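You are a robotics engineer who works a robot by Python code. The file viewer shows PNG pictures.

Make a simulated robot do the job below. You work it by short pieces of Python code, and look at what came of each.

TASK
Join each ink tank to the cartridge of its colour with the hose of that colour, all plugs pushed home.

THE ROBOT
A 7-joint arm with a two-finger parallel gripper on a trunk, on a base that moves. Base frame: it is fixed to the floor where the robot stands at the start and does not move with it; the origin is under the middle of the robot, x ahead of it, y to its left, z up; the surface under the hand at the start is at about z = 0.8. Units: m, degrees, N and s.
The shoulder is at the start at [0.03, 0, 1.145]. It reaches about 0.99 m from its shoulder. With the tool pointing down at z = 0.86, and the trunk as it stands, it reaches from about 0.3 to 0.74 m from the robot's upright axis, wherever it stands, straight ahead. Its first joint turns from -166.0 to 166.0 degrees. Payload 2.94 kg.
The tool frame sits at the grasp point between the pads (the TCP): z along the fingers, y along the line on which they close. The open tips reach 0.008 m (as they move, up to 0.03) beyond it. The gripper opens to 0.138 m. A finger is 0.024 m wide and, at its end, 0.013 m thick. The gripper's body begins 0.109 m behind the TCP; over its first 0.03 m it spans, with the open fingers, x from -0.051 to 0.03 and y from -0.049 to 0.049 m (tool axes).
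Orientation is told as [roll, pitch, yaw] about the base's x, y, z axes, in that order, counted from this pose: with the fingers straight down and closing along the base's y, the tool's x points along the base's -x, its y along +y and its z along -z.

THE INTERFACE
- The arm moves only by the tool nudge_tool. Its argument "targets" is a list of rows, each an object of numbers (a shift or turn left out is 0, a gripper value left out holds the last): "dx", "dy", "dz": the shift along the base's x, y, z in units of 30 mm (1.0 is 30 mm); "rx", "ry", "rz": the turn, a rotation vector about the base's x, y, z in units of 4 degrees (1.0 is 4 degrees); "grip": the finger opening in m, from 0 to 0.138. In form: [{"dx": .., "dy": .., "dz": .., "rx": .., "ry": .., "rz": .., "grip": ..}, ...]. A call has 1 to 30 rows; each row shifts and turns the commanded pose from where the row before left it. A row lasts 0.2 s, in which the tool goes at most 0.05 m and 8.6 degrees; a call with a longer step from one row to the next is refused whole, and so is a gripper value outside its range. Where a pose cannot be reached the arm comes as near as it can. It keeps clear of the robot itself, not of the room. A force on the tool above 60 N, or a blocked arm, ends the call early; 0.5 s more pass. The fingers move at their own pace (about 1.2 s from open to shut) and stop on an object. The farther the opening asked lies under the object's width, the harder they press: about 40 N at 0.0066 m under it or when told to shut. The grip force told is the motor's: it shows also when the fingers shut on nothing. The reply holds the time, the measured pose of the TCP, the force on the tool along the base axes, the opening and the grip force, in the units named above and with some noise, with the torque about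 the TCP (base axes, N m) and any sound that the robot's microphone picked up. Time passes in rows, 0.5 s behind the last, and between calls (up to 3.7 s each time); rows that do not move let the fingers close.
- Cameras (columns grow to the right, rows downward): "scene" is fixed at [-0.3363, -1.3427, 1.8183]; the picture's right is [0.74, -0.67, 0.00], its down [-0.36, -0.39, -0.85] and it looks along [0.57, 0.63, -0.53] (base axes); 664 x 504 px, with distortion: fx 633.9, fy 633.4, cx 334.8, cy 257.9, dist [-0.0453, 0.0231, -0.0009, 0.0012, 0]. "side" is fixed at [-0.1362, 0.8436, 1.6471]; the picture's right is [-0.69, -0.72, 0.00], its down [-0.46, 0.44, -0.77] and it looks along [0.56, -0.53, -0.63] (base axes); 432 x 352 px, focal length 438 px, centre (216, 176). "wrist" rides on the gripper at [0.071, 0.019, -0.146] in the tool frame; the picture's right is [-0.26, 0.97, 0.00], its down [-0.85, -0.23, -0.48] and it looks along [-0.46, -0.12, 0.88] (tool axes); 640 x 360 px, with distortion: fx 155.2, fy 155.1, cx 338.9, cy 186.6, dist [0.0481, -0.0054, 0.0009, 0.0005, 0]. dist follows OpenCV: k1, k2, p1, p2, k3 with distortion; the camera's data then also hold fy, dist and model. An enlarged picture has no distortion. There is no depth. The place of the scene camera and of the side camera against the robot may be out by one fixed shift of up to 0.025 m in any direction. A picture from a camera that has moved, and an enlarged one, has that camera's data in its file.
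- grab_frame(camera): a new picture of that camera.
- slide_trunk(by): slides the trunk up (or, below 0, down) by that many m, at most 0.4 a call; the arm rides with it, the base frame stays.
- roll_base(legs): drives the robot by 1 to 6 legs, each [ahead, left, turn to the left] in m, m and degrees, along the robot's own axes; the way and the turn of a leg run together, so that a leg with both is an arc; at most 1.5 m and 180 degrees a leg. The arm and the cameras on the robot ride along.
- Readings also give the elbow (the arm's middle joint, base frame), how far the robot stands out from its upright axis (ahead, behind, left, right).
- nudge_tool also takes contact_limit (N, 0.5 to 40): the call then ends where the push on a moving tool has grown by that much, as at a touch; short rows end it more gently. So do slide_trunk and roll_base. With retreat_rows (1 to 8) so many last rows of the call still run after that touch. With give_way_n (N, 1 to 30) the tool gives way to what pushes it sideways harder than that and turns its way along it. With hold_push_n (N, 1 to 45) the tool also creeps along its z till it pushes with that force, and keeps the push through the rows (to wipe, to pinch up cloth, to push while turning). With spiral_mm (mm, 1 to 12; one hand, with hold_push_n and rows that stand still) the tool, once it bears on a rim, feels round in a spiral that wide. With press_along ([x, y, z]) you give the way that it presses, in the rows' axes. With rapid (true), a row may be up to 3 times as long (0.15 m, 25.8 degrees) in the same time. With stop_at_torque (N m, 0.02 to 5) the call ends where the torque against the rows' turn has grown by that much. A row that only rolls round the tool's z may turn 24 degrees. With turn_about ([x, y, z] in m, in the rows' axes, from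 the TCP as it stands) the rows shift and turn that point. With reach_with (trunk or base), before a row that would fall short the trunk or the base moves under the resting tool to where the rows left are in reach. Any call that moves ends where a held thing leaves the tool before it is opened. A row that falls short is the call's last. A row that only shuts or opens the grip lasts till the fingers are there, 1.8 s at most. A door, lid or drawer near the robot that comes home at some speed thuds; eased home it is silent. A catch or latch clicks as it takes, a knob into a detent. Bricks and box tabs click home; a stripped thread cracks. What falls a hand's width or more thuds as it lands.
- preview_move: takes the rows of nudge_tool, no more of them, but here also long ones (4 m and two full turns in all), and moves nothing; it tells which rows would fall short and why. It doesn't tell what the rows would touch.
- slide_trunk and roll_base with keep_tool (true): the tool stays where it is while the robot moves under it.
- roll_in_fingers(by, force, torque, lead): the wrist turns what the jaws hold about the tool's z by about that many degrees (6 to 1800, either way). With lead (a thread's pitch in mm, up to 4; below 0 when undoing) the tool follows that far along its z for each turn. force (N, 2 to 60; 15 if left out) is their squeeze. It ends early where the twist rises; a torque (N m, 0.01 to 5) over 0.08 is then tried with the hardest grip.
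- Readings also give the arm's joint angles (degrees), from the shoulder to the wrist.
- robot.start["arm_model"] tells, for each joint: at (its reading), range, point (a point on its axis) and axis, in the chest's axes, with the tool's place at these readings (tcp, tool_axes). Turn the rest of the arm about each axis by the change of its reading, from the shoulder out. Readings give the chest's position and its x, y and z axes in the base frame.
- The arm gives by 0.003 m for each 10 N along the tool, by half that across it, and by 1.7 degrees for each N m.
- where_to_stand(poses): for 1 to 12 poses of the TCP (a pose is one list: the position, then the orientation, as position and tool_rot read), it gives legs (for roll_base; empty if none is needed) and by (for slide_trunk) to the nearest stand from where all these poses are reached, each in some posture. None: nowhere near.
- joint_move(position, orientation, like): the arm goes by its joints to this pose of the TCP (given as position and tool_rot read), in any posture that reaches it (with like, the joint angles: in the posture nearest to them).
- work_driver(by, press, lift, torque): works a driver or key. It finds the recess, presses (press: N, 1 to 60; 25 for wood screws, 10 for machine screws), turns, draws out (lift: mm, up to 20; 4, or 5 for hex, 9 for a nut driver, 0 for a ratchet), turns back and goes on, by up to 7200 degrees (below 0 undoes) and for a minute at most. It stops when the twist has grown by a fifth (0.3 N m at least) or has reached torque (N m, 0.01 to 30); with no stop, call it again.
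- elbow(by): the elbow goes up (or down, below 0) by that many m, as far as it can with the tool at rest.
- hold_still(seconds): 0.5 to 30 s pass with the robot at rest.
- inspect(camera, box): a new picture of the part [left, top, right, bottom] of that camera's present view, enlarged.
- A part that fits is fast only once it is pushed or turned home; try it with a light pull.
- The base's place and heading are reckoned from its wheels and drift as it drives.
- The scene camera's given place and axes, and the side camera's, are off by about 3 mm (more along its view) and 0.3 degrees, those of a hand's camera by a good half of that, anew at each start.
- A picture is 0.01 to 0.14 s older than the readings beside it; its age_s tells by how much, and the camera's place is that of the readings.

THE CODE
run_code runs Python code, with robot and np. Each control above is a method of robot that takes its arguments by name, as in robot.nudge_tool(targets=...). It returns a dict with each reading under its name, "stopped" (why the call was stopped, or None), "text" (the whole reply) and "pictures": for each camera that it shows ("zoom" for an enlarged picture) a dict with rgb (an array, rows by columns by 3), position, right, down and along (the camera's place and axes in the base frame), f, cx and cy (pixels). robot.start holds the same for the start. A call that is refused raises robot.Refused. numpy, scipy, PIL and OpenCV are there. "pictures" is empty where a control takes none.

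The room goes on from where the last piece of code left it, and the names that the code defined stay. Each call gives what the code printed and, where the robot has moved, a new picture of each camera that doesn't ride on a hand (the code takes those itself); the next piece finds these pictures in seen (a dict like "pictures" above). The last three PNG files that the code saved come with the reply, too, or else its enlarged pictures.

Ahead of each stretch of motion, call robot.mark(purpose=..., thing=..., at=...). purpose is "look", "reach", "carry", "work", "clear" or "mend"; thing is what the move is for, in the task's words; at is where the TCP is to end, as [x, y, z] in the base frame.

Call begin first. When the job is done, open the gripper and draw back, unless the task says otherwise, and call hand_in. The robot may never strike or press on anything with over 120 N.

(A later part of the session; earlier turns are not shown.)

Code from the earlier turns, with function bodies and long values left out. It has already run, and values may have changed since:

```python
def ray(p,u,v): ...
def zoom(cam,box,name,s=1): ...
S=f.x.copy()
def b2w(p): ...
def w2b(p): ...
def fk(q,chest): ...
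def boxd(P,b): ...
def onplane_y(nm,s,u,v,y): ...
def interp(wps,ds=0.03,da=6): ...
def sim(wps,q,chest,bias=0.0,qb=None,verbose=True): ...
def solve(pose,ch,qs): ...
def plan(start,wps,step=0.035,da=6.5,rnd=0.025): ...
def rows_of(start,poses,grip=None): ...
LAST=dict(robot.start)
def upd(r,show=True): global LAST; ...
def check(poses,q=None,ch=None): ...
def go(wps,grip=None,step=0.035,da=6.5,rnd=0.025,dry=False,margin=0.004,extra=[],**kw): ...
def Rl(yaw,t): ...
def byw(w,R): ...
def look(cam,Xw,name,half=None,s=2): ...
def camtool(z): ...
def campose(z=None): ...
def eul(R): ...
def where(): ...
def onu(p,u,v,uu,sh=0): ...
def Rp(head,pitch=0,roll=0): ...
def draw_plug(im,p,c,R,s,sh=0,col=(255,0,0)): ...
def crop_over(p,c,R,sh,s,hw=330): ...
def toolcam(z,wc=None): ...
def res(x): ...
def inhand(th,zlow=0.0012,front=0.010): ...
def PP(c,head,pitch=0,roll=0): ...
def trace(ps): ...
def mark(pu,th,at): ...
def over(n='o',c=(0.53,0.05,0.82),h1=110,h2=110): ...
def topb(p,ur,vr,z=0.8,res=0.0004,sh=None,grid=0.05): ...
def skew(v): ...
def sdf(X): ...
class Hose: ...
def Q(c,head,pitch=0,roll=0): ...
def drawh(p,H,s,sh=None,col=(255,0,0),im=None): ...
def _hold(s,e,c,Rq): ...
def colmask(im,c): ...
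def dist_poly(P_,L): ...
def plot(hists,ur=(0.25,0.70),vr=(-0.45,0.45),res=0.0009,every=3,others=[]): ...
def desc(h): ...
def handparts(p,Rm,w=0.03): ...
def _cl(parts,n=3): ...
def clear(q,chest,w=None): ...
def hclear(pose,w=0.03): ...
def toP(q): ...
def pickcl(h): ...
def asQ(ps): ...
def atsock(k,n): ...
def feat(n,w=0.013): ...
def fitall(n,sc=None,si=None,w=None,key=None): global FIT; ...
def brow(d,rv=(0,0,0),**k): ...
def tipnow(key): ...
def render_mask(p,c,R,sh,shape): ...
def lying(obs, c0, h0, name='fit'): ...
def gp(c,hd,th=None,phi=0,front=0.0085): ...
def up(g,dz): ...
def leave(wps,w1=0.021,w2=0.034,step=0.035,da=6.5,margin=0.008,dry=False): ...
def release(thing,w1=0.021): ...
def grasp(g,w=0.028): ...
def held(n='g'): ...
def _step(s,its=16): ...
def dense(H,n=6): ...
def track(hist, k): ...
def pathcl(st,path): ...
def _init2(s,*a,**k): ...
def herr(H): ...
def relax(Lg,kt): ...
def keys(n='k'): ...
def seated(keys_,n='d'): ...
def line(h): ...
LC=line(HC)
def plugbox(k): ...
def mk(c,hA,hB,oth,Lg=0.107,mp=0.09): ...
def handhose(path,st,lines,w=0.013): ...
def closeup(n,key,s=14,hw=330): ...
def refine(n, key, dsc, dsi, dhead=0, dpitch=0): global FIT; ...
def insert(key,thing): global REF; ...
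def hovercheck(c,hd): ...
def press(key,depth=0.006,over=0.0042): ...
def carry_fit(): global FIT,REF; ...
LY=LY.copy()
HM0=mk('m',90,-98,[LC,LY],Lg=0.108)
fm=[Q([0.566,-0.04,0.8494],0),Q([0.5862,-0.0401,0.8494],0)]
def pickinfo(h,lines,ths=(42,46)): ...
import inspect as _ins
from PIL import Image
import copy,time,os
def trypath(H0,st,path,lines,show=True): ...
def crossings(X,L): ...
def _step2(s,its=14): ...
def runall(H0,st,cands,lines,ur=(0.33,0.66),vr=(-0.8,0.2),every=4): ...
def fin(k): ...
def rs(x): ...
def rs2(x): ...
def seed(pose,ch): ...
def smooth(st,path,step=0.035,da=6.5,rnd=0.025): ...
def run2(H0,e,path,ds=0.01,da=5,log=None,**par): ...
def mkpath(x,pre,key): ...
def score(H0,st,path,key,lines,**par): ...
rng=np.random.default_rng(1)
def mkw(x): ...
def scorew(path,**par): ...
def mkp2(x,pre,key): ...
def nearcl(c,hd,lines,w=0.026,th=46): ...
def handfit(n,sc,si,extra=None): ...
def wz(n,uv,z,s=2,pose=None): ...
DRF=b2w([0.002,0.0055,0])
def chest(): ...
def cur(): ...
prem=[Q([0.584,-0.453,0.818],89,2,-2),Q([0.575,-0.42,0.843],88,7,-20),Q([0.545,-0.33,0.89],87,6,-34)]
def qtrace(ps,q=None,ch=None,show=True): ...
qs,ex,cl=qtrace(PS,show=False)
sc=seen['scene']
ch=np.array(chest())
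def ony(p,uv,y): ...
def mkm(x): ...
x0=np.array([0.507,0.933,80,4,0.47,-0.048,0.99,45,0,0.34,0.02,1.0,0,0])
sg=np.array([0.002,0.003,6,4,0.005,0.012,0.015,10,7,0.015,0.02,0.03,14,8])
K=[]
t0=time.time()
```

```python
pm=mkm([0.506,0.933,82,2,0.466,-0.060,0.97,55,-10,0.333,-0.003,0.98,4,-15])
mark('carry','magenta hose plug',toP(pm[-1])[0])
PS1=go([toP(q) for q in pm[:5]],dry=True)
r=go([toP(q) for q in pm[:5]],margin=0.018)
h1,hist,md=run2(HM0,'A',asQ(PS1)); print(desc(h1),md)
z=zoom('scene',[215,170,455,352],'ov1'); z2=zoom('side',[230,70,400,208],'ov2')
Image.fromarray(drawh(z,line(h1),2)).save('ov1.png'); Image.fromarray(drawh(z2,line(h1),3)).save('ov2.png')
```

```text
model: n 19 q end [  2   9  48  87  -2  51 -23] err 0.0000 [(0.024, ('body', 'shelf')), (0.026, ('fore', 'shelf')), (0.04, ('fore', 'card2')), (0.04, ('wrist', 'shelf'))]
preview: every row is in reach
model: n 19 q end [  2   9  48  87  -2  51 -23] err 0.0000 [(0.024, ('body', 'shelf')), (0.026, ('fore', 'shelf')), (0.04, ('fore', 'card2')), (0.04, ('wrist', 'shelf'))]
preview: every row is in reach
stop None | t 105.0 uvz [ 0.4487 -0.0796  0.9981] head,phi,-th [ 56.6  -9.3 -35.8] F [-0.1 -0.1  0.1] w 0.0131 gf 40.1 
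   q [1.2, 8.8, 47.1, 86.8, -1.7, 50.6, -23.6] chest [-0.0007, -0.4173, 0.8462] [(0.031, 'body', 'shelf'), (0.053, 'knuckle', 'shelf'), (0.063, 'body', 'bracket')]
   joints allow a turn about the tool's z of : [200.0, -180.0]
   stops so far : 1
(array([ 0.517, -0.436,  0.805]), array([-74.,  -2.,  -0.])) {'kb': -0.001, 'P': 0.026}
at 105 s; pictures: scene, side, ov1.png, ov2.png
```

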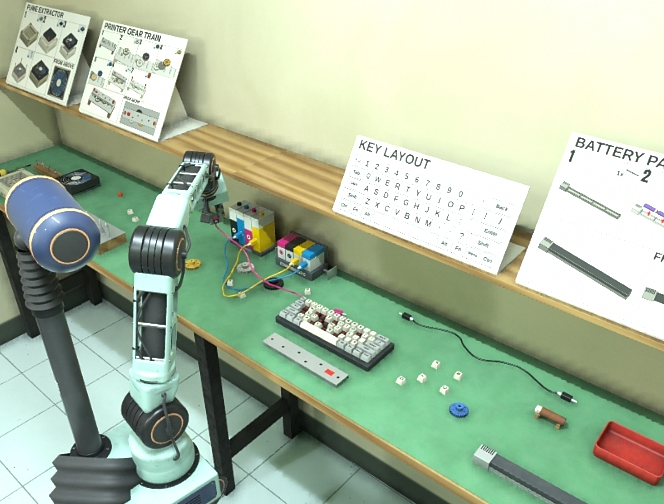

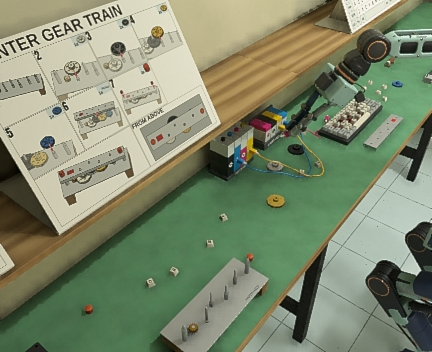

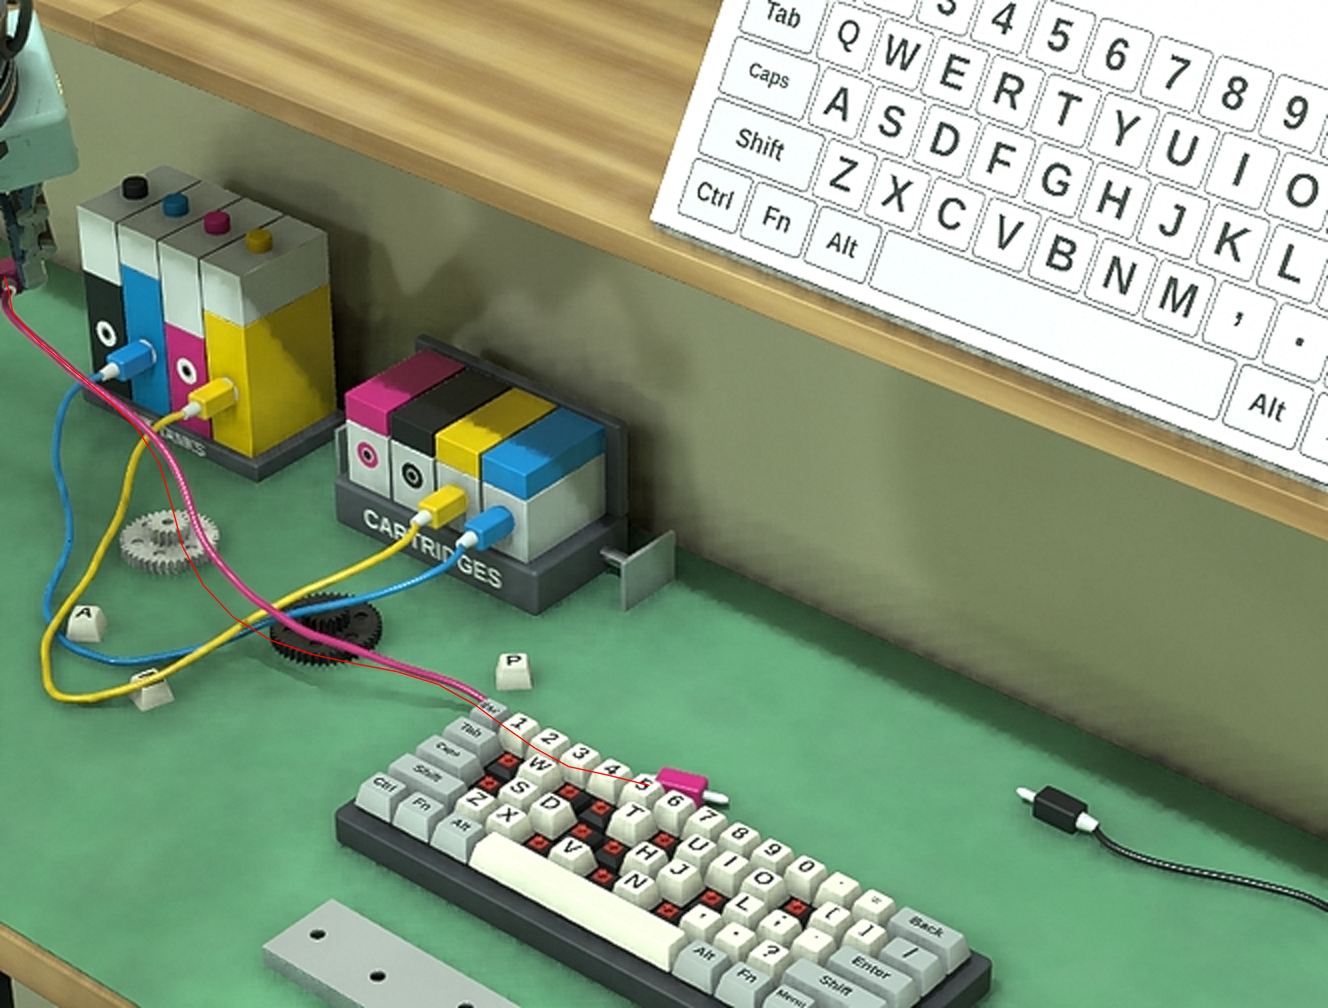

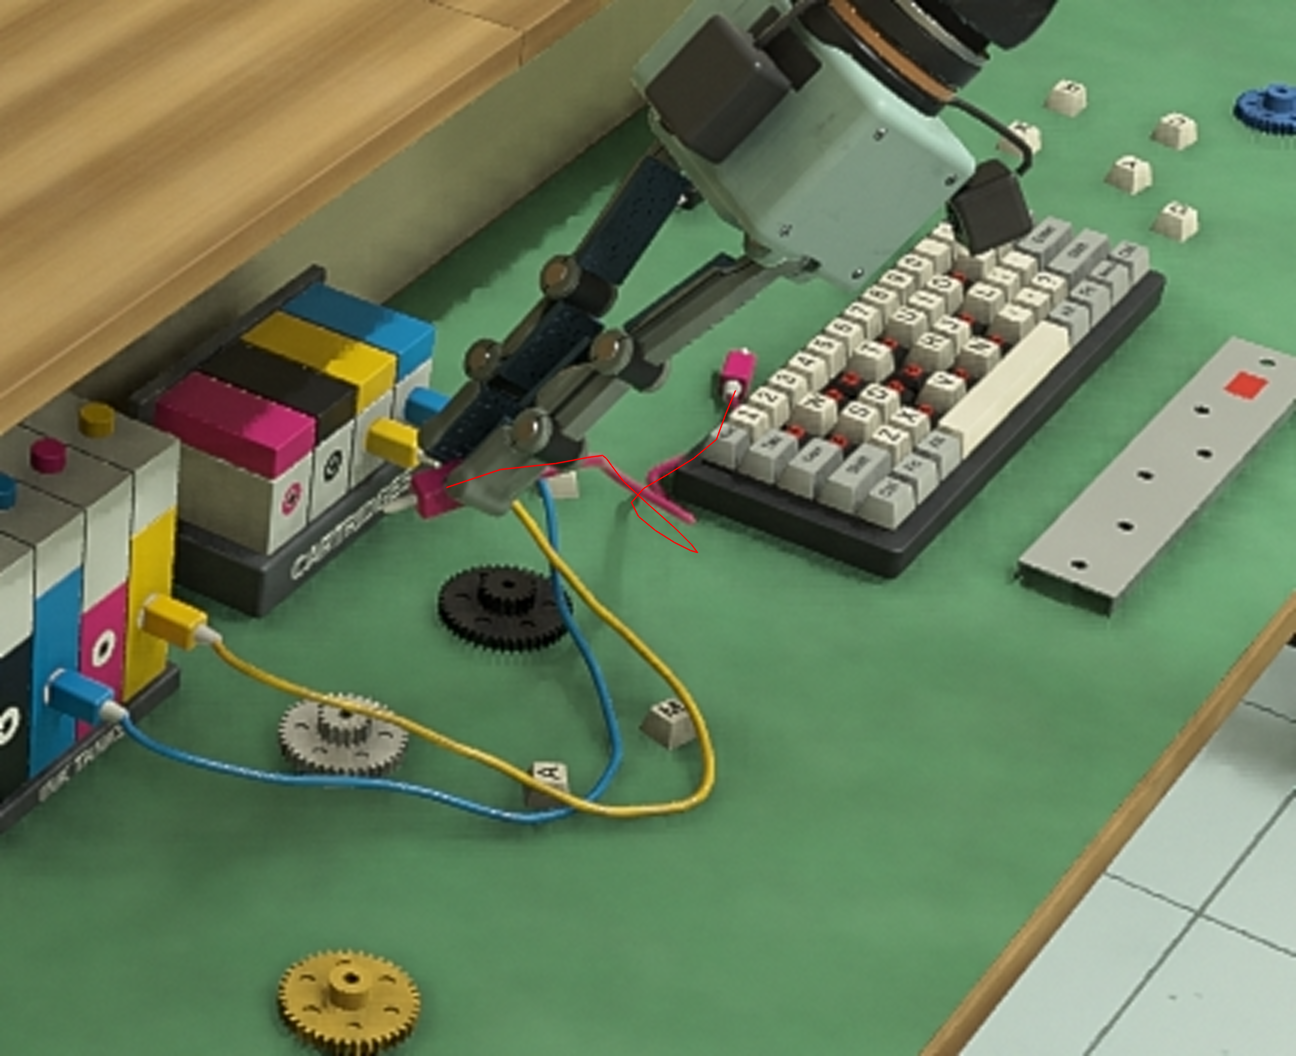

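```python
im1=im2=None; H1={}
for mu,col in ((1.0,(255,255,0)),(1.3,(0,0,255))):
    H1[mu],hist,md=run2(HM0,'A',asQ(PS1),mu=mu); im1=drawh(z,line(H1[mu]),2,col=col,im=im1); im2=drawh(z2,line(H1[mu]),3,col=col,im=im2)
Image.fromarray(np.hstack([im1[250:850,0:760],im2[150:750,350:950]])).save('ov1.png')
look('side',b2w([0.51,-0.38,0.81]),'a_si',s=3)
H1[0.7]=h1
endm=[Q([0.515,-0.036,0.905],0),Q([0.549,-0.04,0.869],0),Q([0.565,-0.0401,0.849],0)]
C2={'a':[Q([0.333,-0.003,0.98],4,-15)]+endm,'b':[Q([0.43,-0.01,0.975],40,-12,-5),Q([0.32,-0.005,0.98],4,-15)]+endm,'c':[Q([0.42,0.0,0.97],38,-12,-5),Q([0.305,-0.015,0.975],4,-15)]+endm}
ims=[]
for k,pth in C2.items():
    ps=plan(cur(),[toP(q) for q in pth]); qs_,e_,c_=qtrace(ps,show=False); print(k,len(ps),e_[:,0].min().round(3),qs_[-1].round(),min(c_))
    for mu in (0.7,1.3,1.0):
        h,hist,md=run2(H1[mu],'A',asQ(ps)+fm[1:]); c,e=desc(h); print('   ',mu,c,e,md,nearcl(c,e[0],[LC,LY]))
    ims.append(plot([hist],ur=(0.24,0.62),vr=(-0.5,0.06),res=0.001,every=2,others=[LC,LY]))
Image.fromarray(np.hstack(ims)).save('pl.png')
```

```text
a 18 0.08 [-29.  29.  35.  85. -66.  54.  82.] (0.028, 'knuckle', 'Tc')
    0.7 [ 0.428 -0.295  0.806] [-53.  -5.   7.] {'kb': 0.004, 'M': 0.011, 'P': 0.025} 0.039
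    1.3 [ 0.459 -0.294  0.806] [-36.  -5.  11.] {'kb': -0.002, 'A': 0.039, 'M': 0.007, 'P': 0.027} 0.033
    1.0 [ 0.45  -0.29   0.806] [-40.  -5.  10.] {'kb': 0.004, 'M': 0.008, 'P': 0.024} 0.031
b 18 0.093 [-32.  28.  30.  85. -64.  52.  81.] (0.028, 'knuckle', 'Tc')
    0.7 [ 0.42  -0.292  0.806] [-55.  -5.   7.] {'kb': 0.005, 'M': 0.005, 'P': 0.027} 0.038
    1.3 [ 0.454 -0.288  0.806] [-35.  -6.  12.] {'kb': 0.005, 'M': 0.011, 'P': 0.026} 0.029
    1.0 [ 0.442 -0.288  0.806] [-42.  -5.  10.] {'kb': 0.005, 'M': 0.01, 'P': 0.026} 0.03
c 19 0.081 [-31.  29.  31.  85. -64.  52.  81.] (0.028, 'knuckle', 'Tc')
    0.7 [ 0.421 -0.294  0.806] [-55.  -5.   7.] {'kb': 0.005, 'M': 0.003, 'P': 0.025} 0.04
    1.3 [ 0.452 -0.291  0.806] [-36.  -6.  12.] {'kb': 0.005, 'M': 0.011, 'P': 0.026} 0.032
    1.0 [ 0.441 -0.291  0.806] [-43.  -5.  10.] {'kb': 0.005, 'M': 0.007, 'P': 0.026} 0.033
at 105 s; pictures: ov1.png, a_si.png, pl.png
```

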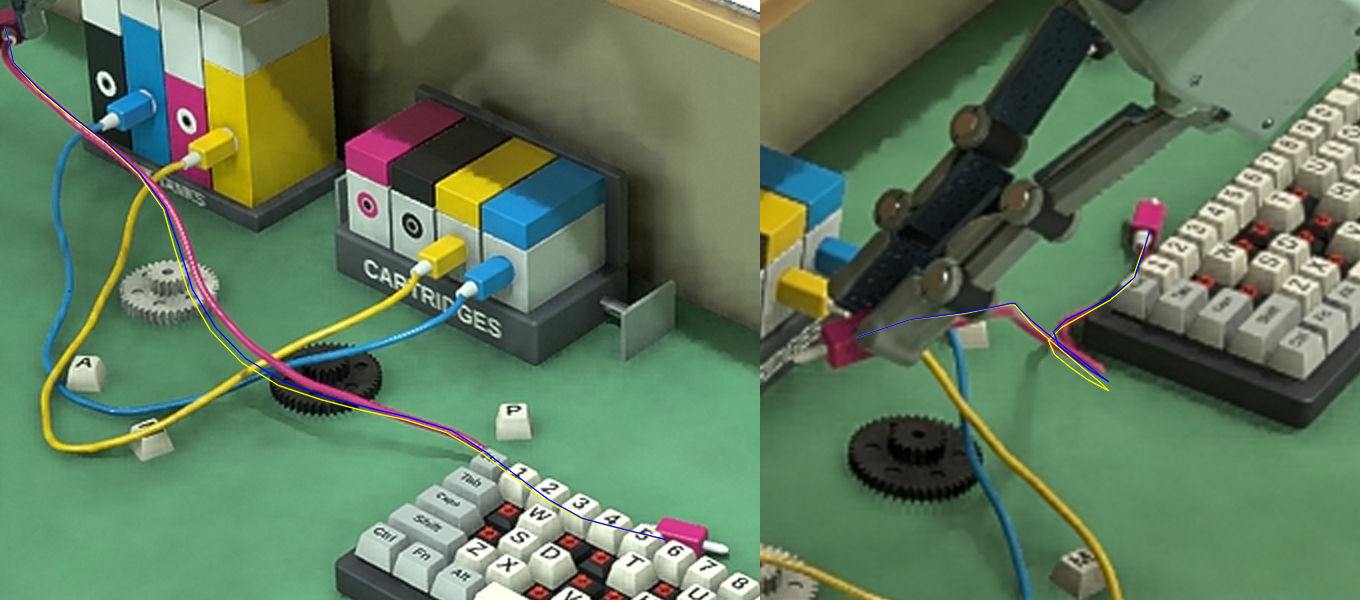

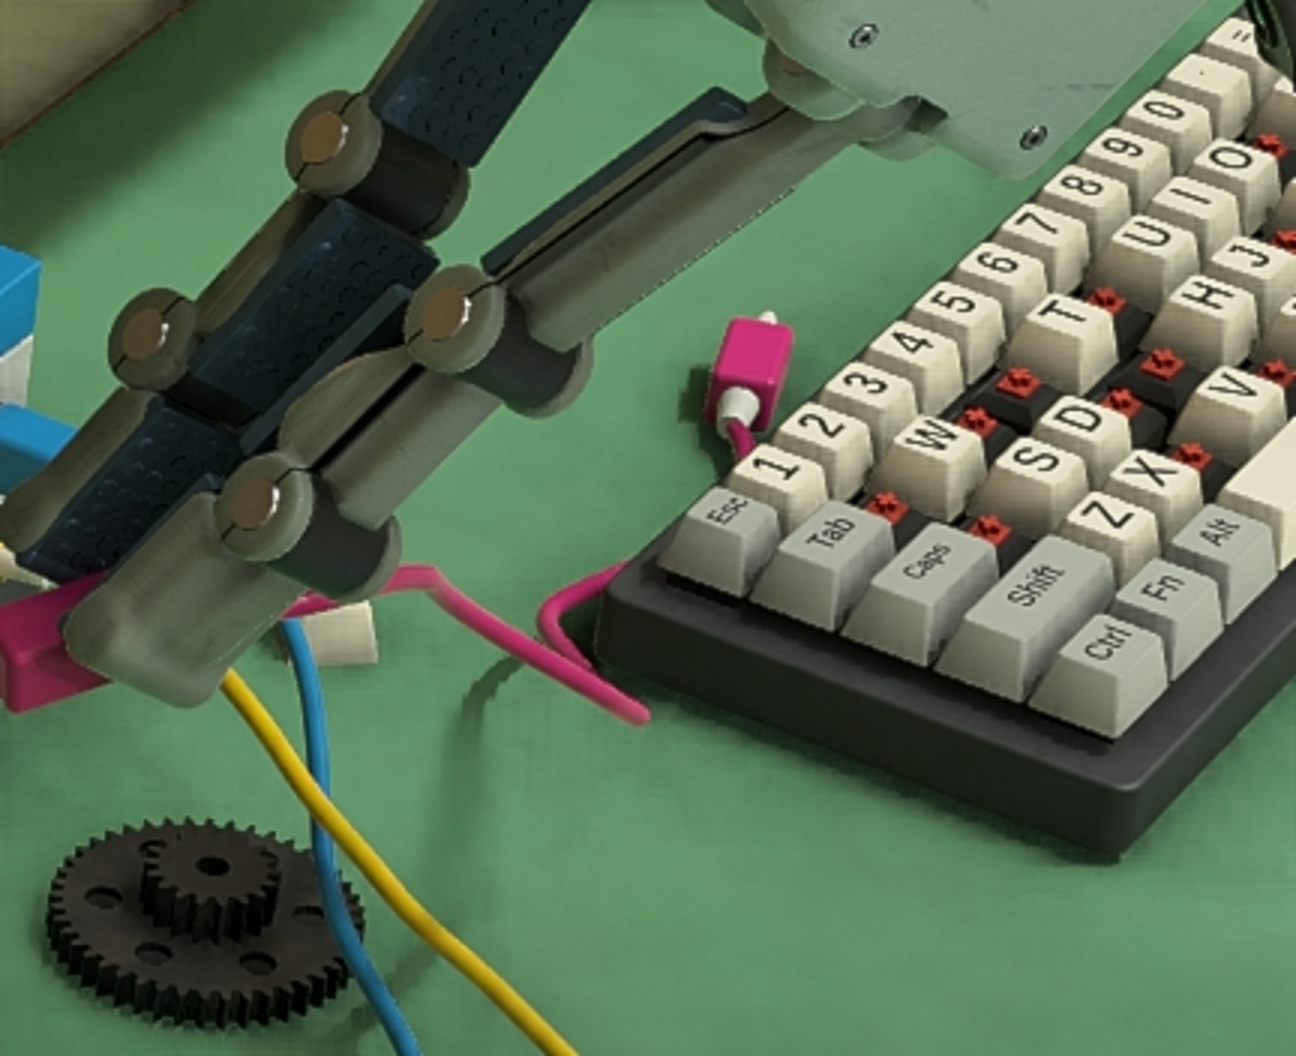

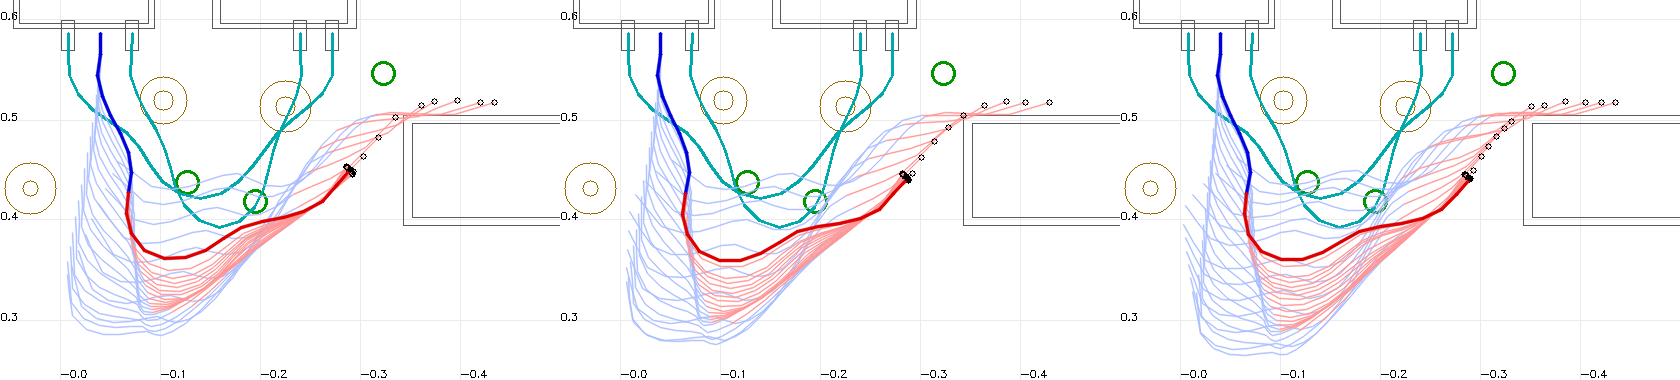

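```python
pth=[Q([0.43,-0.01,0.975],40,-12,-5),Q([0.32,-0.005,0.98],4,-15),Q([0.512,-0.036,0.905],0),Q([0.546,-0.04,0.869],0),Q([0.5625,-0.0401,0.849],0)]
PS2=plan(cur(),[toP(q) for q in pth],step=0.031,da=5.5)
r=go([toP(q) for q in pth],step=0.031,da=5.5,margin=0.018)
h2,hist,md=run2(H1[1.3],'A',asQ(PS2)); print(desc(h2),md)
z=zoom('scene',[190,190,370,326],'ov1'); z2=zoom('side',[230,90,400,228],'ov2')
Image.fromarray(drawh(z,line(h2),2)).save('ov1.png'); Image.fromarray(drawh(z2,line(h2),3)).save('ov2.png')
```

```text
model: n 21 q end [-32  28  30  86 -64  52  81] err 0.0000 [(0.03, ('knuckle', 'Tc')), (0.03, ('knuckle', 'Ty')), (0.037, ('body', 'shelf')), (0.049, ('knuckle', 'tanks'))]
preview: every row is in reach
stop None | t 109.7 uvz [ 0.5364 -0.0441  0.8724] head,phi,-th [  0.1   0.3 -45.8] F [ 0.6  0.  -0.6] w 0.0131 gf 39.8 
   q [-32.2, 28.3, 29.8, 85.2, -63.2, 51.9, 80.9] chest [-0.0007, -0.4172, 0.8467] [(0.03, 'knuckle', 'Tc'), (0.031, 'knuckle', 'Ty'), (0.048, 'knuckle', 'tanks')]
   joints allow a turn about the tool's z of : [100.0, -250.0]
   stops so far : 1
(array([ 0.455, -0.287,  0.806]), array([-34.,  -5.,  10.])) {'kb': 0.006, 'M': 0.014, 'P': 0.027}
at 110 s; pictures: scene, side, ov1.png, ov2.png
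```

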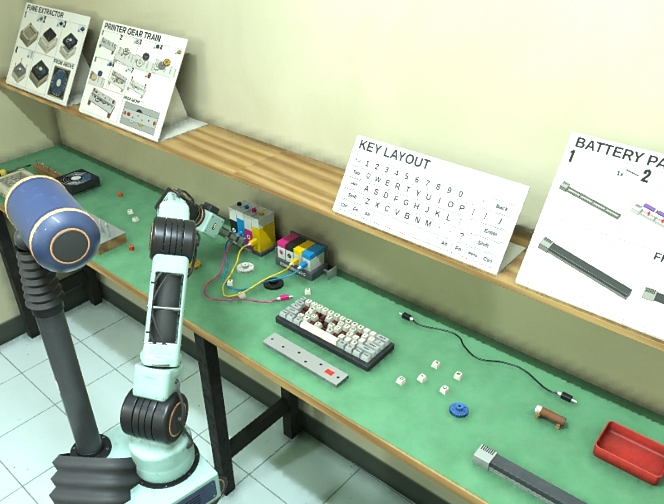

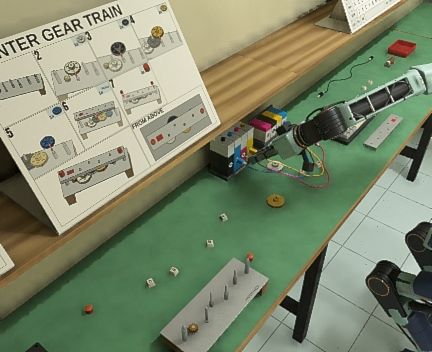

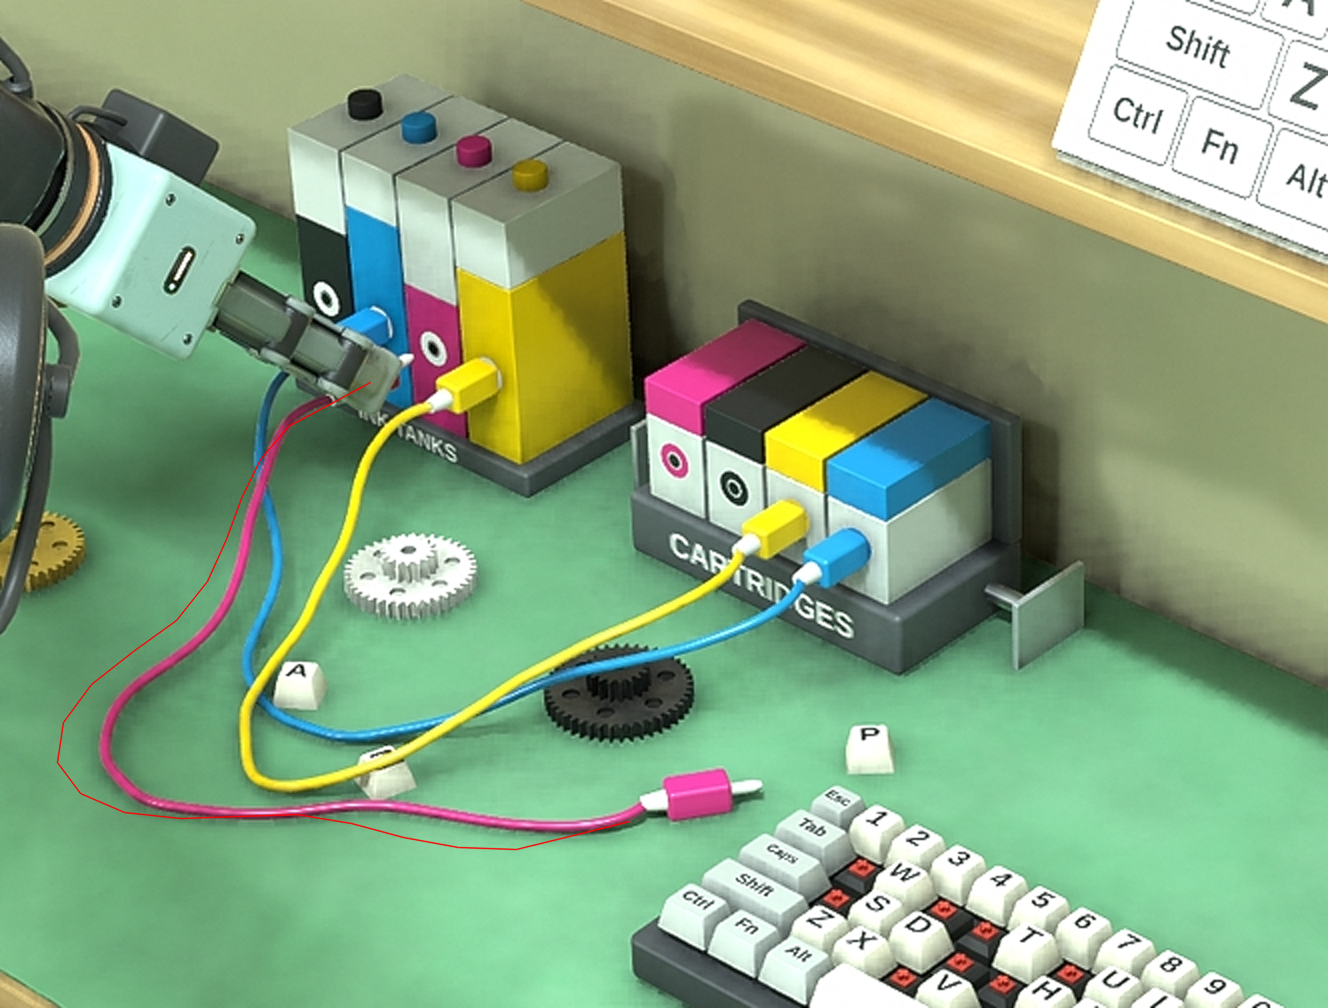

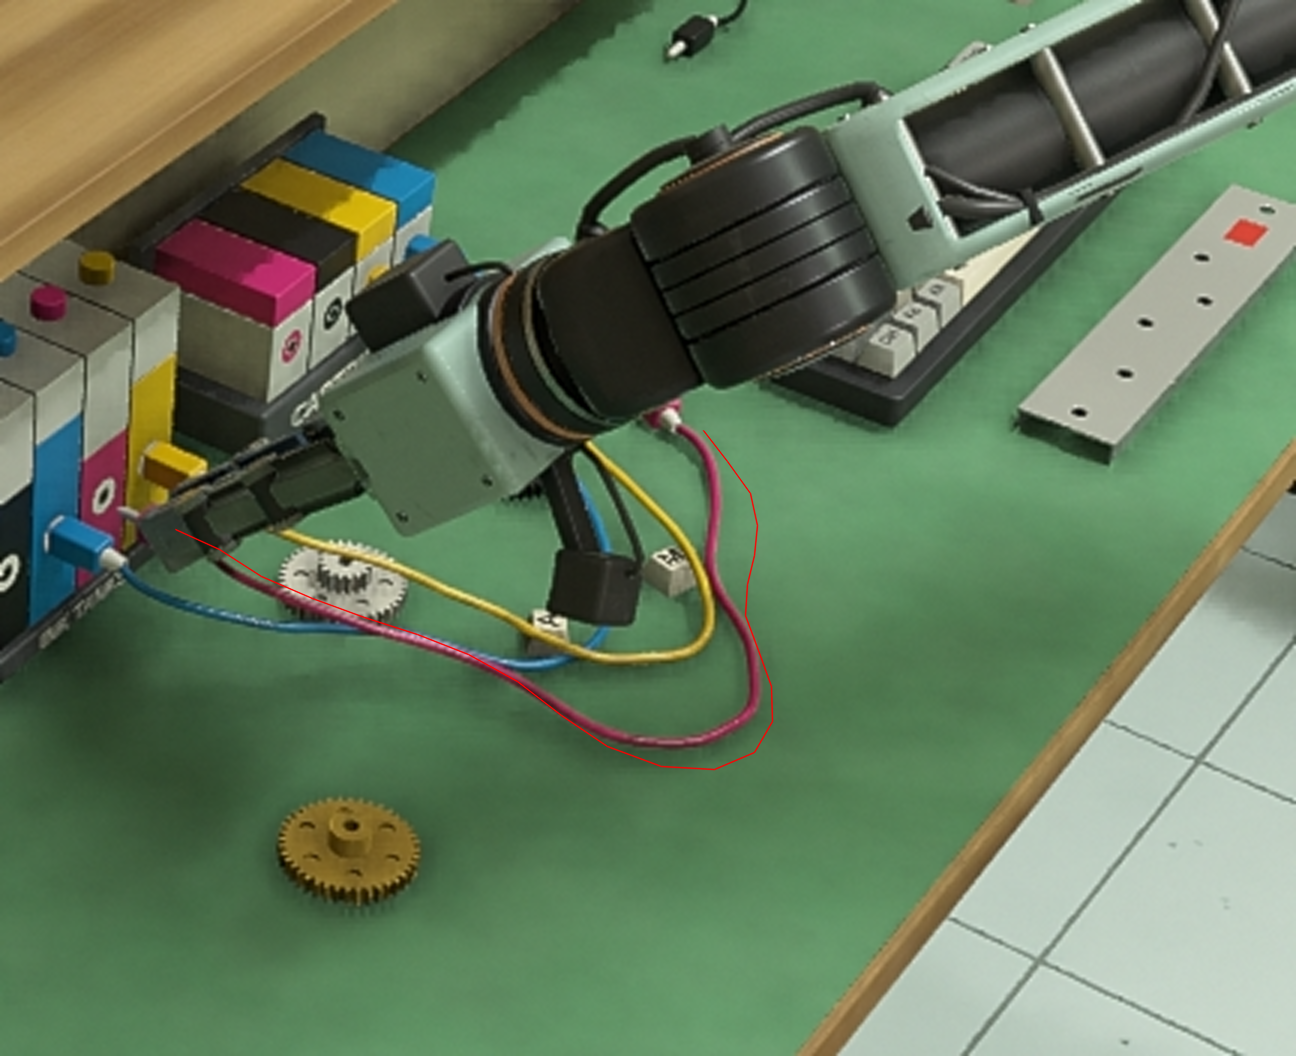

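```python
atsock('Tm','i1')
```

```text
at 110 s; pictures: i1_sc.png, i1_si.png, i1_w.png
```

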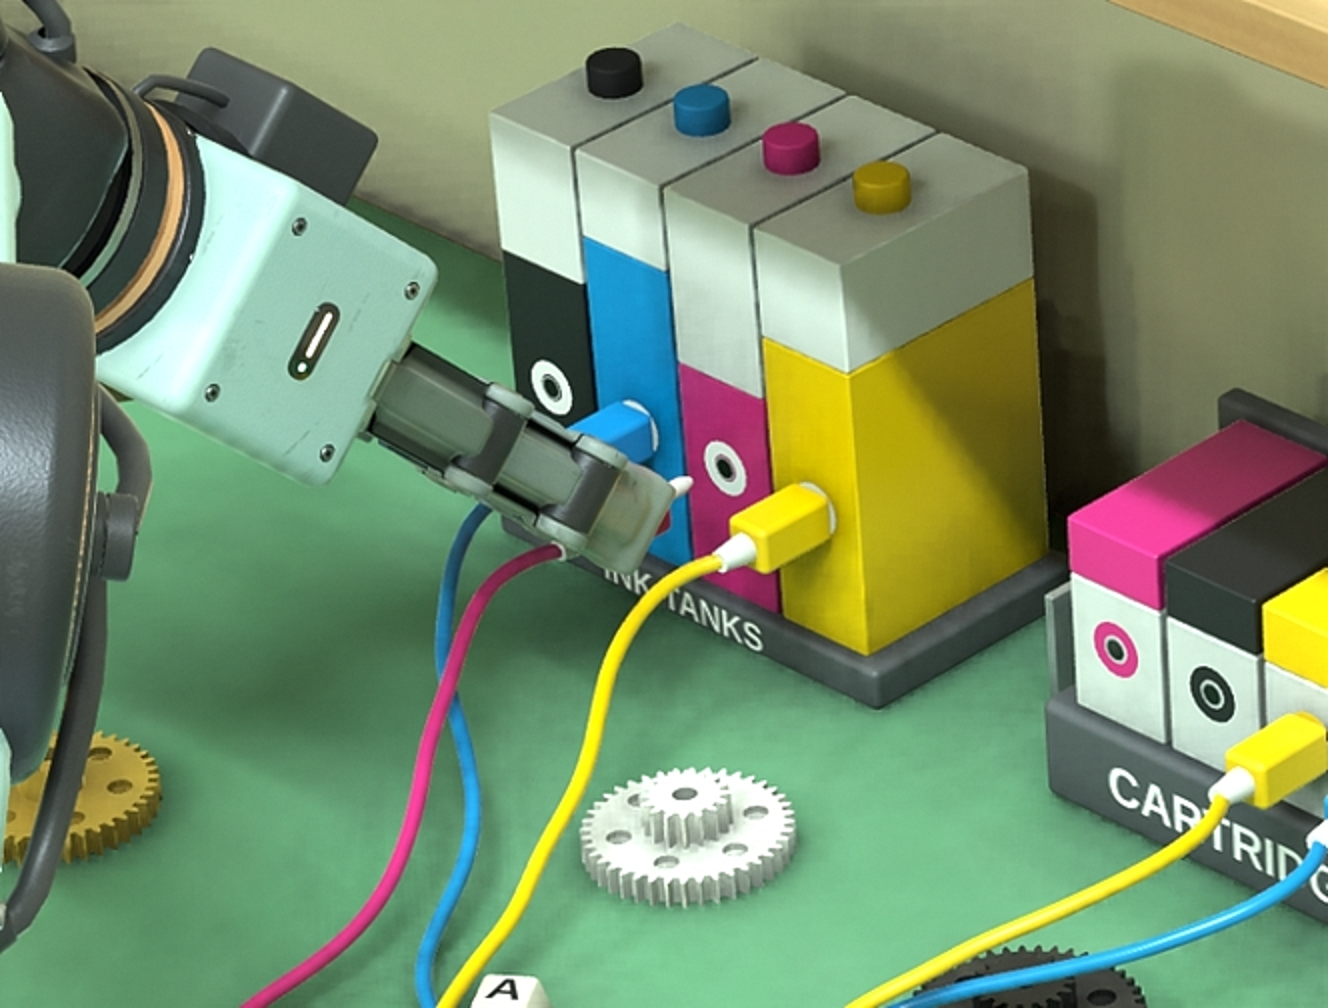

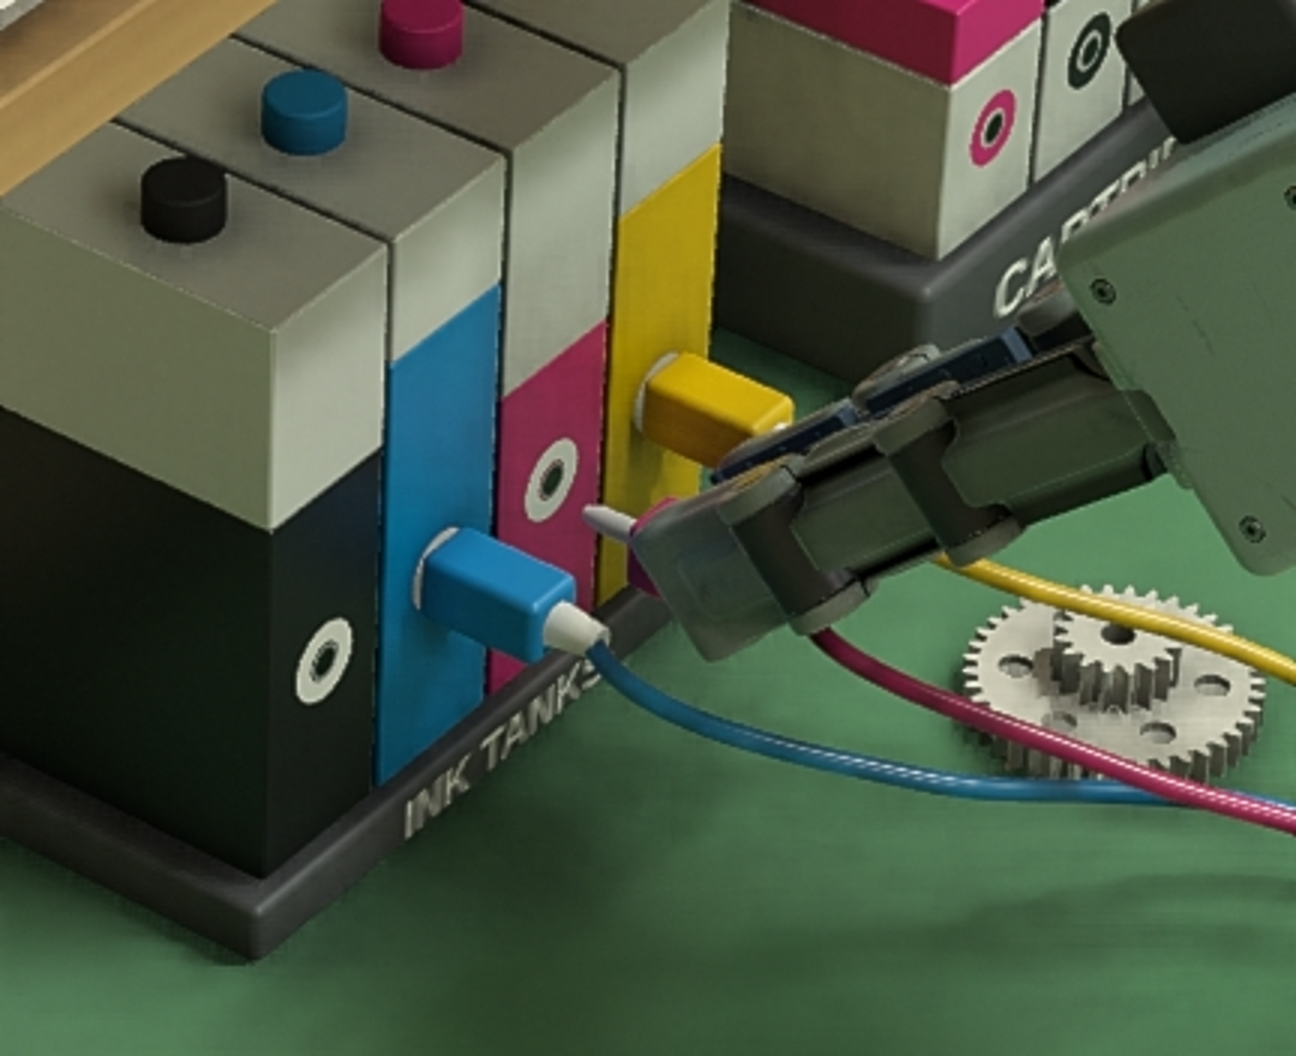

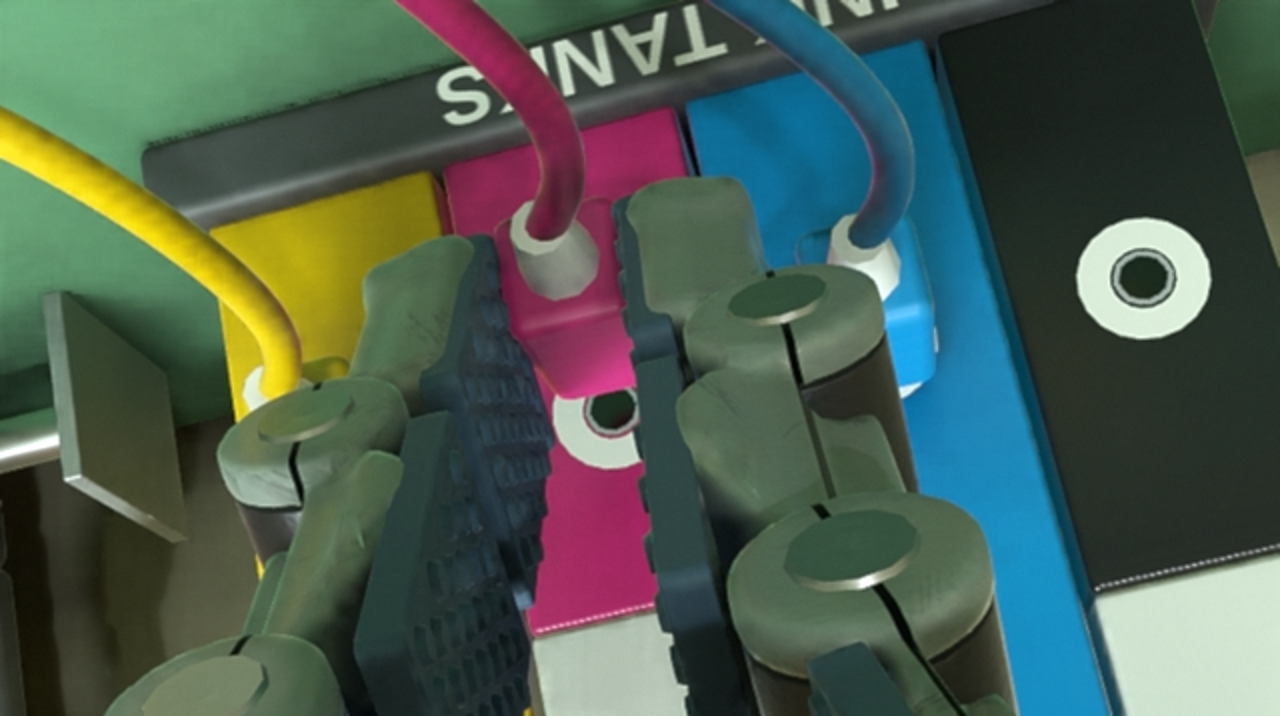

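```python
fitall('i1',sc={'Ru1':(299,226),'Ru2':(412,290),'Rd1':(211,392),'Rd2':(326,453),'tip':(689,483),'tail':(562,551)},si={'Lu2':(1102,291),'Ld2':(1252,529),'tip':(587,513)},w={'Tm':(612,408),'Tk':(1143,277),'tail':(542,228),'topfront':(600,393),'botrear':(590,199)},key='Tm')
closeup('i1','Tm')
```

```text
offset [ 0.002  -0.     -0.0004] [ 0.05 -0.08 -0.14] inhand [-0.0003  0.0001  0.0004] [-0.2  1.   0.2] 
res [-0.5  0.2 -0.3  0.   0.4  0.2  0.5 -0.1  0.7 -0.9 -2.6 -0.5  0.3 -0.3 -0.1 -0.2 -0.4 -0.6  0.3  0.6  0.4  0.9 -0.9 -0.3  1.7 -1. ] 
tip [ 0.5877 -0.0374  0.8485] head,pitch,roll [ 0.09 -1.09  0.13]
socket - tip (mm) [ 9.46 -2.71  0.91]
at 110 s; pictures: fit.png, close.png
```

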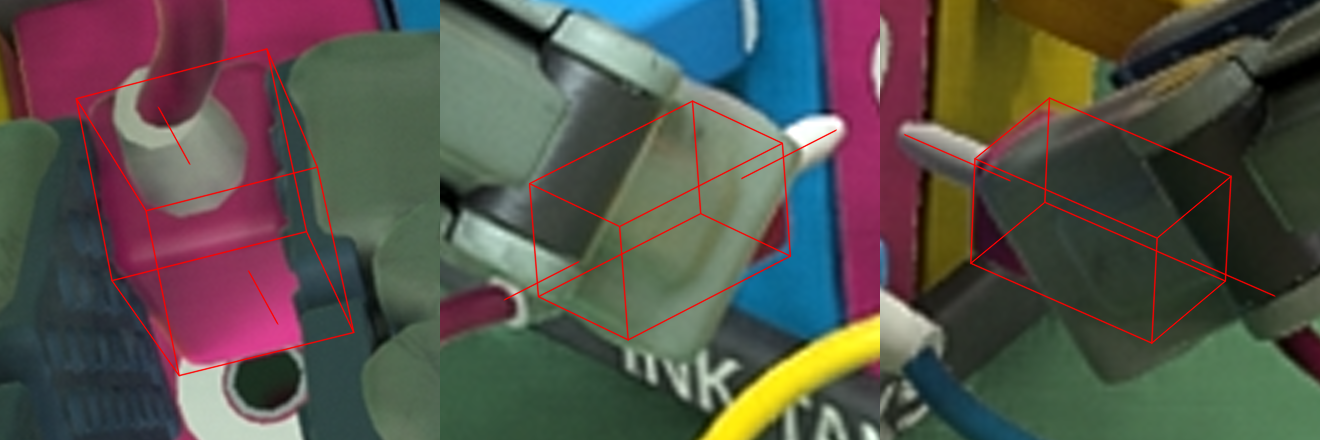

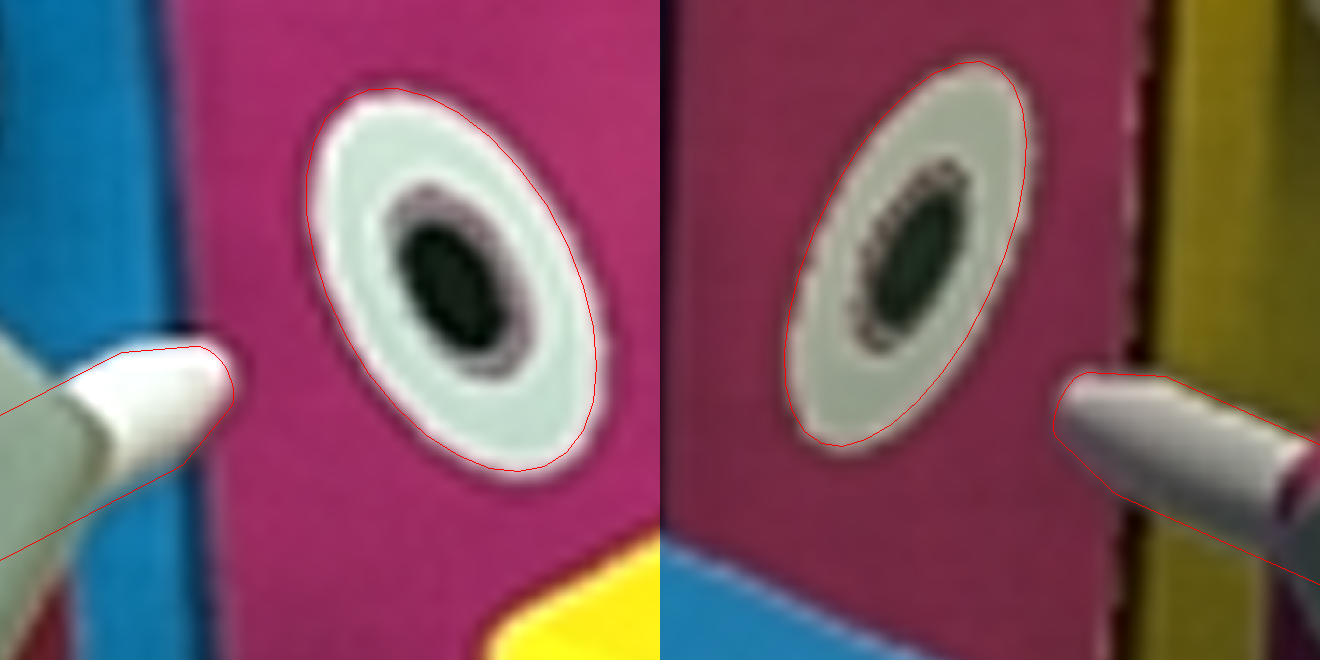

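```python
refine('i1','Tm',(-5,-5),(0,-2),dpitch=0.6)
d3=np.array([0.4487,-0.0796,0.9981])+w2b(DRF)-w2b(PS1[-1][0]); d4=w2b(cur()[0]-PS2[-1][0]); print(d3*1000,d4*1000)
print(w2b(LAST['position']),w2b(campose()[0]),w2b(fk(LAST['joint angles'],chest())[0]-DRF))
e=np.cumsum([[0,0,0],[-0.9,-0.1,1.1],[0.9,-2.2,-0.8],d3*1000,d4*1000],axis=0); print(e,e[-1]-e.mean(0))
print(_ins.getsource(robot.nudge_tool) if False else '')
```

```text
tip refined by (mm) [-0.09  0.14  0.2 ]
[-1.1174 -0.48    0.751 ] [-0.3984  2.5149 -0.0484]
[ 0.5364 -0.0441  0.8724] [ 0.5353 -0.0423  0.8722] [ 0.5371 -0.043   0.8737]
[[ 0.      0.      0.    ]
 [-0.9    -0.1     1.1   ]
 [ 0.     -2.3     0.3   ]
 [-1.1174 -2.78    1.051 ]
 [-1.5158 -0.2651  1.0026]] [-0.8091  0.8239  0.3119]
at 110 s; pictures: none, as the robot has not moved
```

```python
def bias(d):
    global FIT
    FIT=(FIT[0]-b2w(d),)+FIT[1:]
bias([0,0.0003,-0.00025]); ok=insert('Tm','magenta hose plug'); print(ok); seated(['Tm'])
```

```text
d [ 9.55 -2.54  0.45] turn [ 0. -0. -0.]
stop None | t 111.2 uvz [ 0.5525 -0.0479  0.8729] head,phi,-th [  0.3   0.3 -45.8] F [-3.2  1.   0.3] w 0.0131 gf 40.0 
   q [-31.4, 29.6, 29.5, 83.1, -62.7, 51.3, 78.8] chest [-0.0009, -0.4172, 0.8467] [(0.02, 'knuckle', 'Tc'), (0.02, 'knuckle', 'Ty'), (0.033, 'knuckle', 'tanks')]
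   joints allow a turn about the tool's z of : [100.0, -250.0]
   stops so far : 1
tip - socket (mm) [ 5.8 -0.9 -0.2] torque [0.02 0.05 0.06]
stop None | t 112.7 uvz [ 0.5592 -0.0473  0.873 ] head,phi,-th [  0.1   0.4 -45.4] F [-10.8  -1.1   0.8] w 0.0131 gf 40.1 
   q [-31.3, 30.8, 29.5, 81.1, -62.1, 52.0, 77.5] chest [-0.003, -0.4191, 0.8458] [(0.015, 'knuckle', 'Ty'), (0.016, 'knuckle', 'Tc'), (0.028, 'knuckle', 'tanks')]
   mean force : [-10.54, -3.45, 1.18]
   joints allow a turn about the tool's z of : [100.0, -250.0]
   heard : snap
   stops so far : 1
tip - socket (mm) [11.7 -1.2 -0.8] torque [-0.02  0.15 -0.05]
stop None | t 113.6 uvz [ 0.5589 -0.0476  0.8725] head,phi,-th [  0.2   0.4 -46. ] F [3.6 2.3 0.4] w 0.0131 gf 39.9 
   q [-31.3, 30.1, 29.1, 82.5, -63.1, 50.8, 78.5] chest [-0.0012, -0.4184, 0.8456] [(0.014, 'knuckle', 'Ty'), (0.015, 'knuckle', 'Tc'), (0.027, 'knuckle', 'tanks')]
   mean force : [2.44, 3.33, 0.72]
   joints allow a turn about the tool's z of : [100.0, -250.0]
   stops so far : 1
tip - socket (mm) [12.6 -1.9 -0. ] torque [ 0.08 -0.12  0.09]
True
at 114 s; pictures: scene, side, d_seat.png
```

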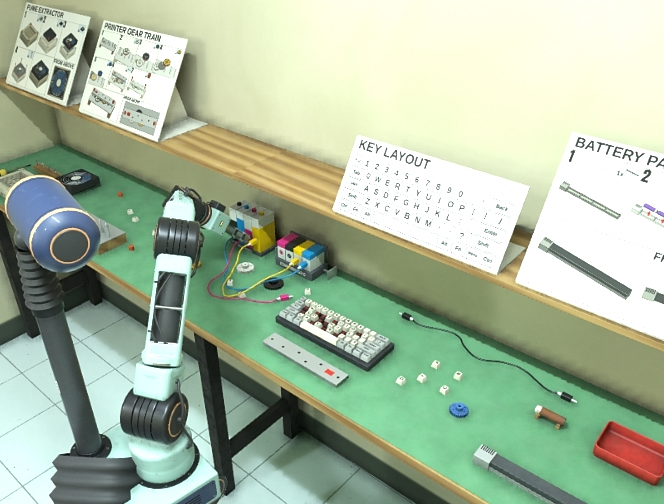

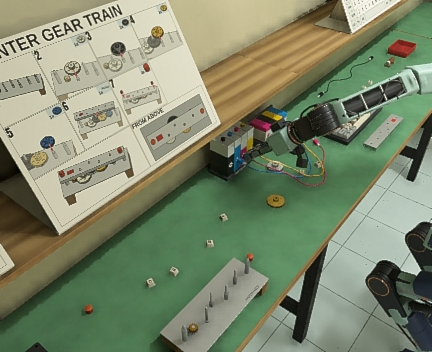

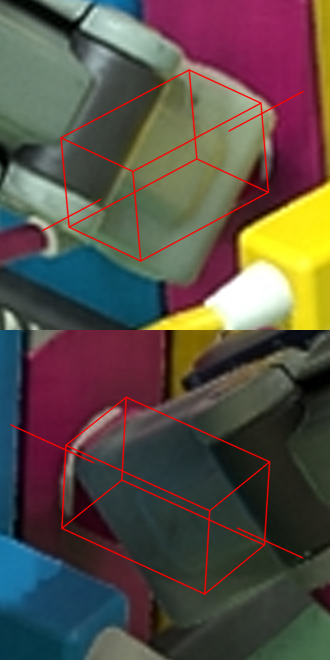

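```python
X=b2w([0.465,-0.30,0.8065]); look('scene',X,'b_sc'); look('side',X,'b_si',s=3); look('wrist',X,'b_w')
```

```text
at 114 s; pictures: b_sc.png, b_si.png, b_w.png
```

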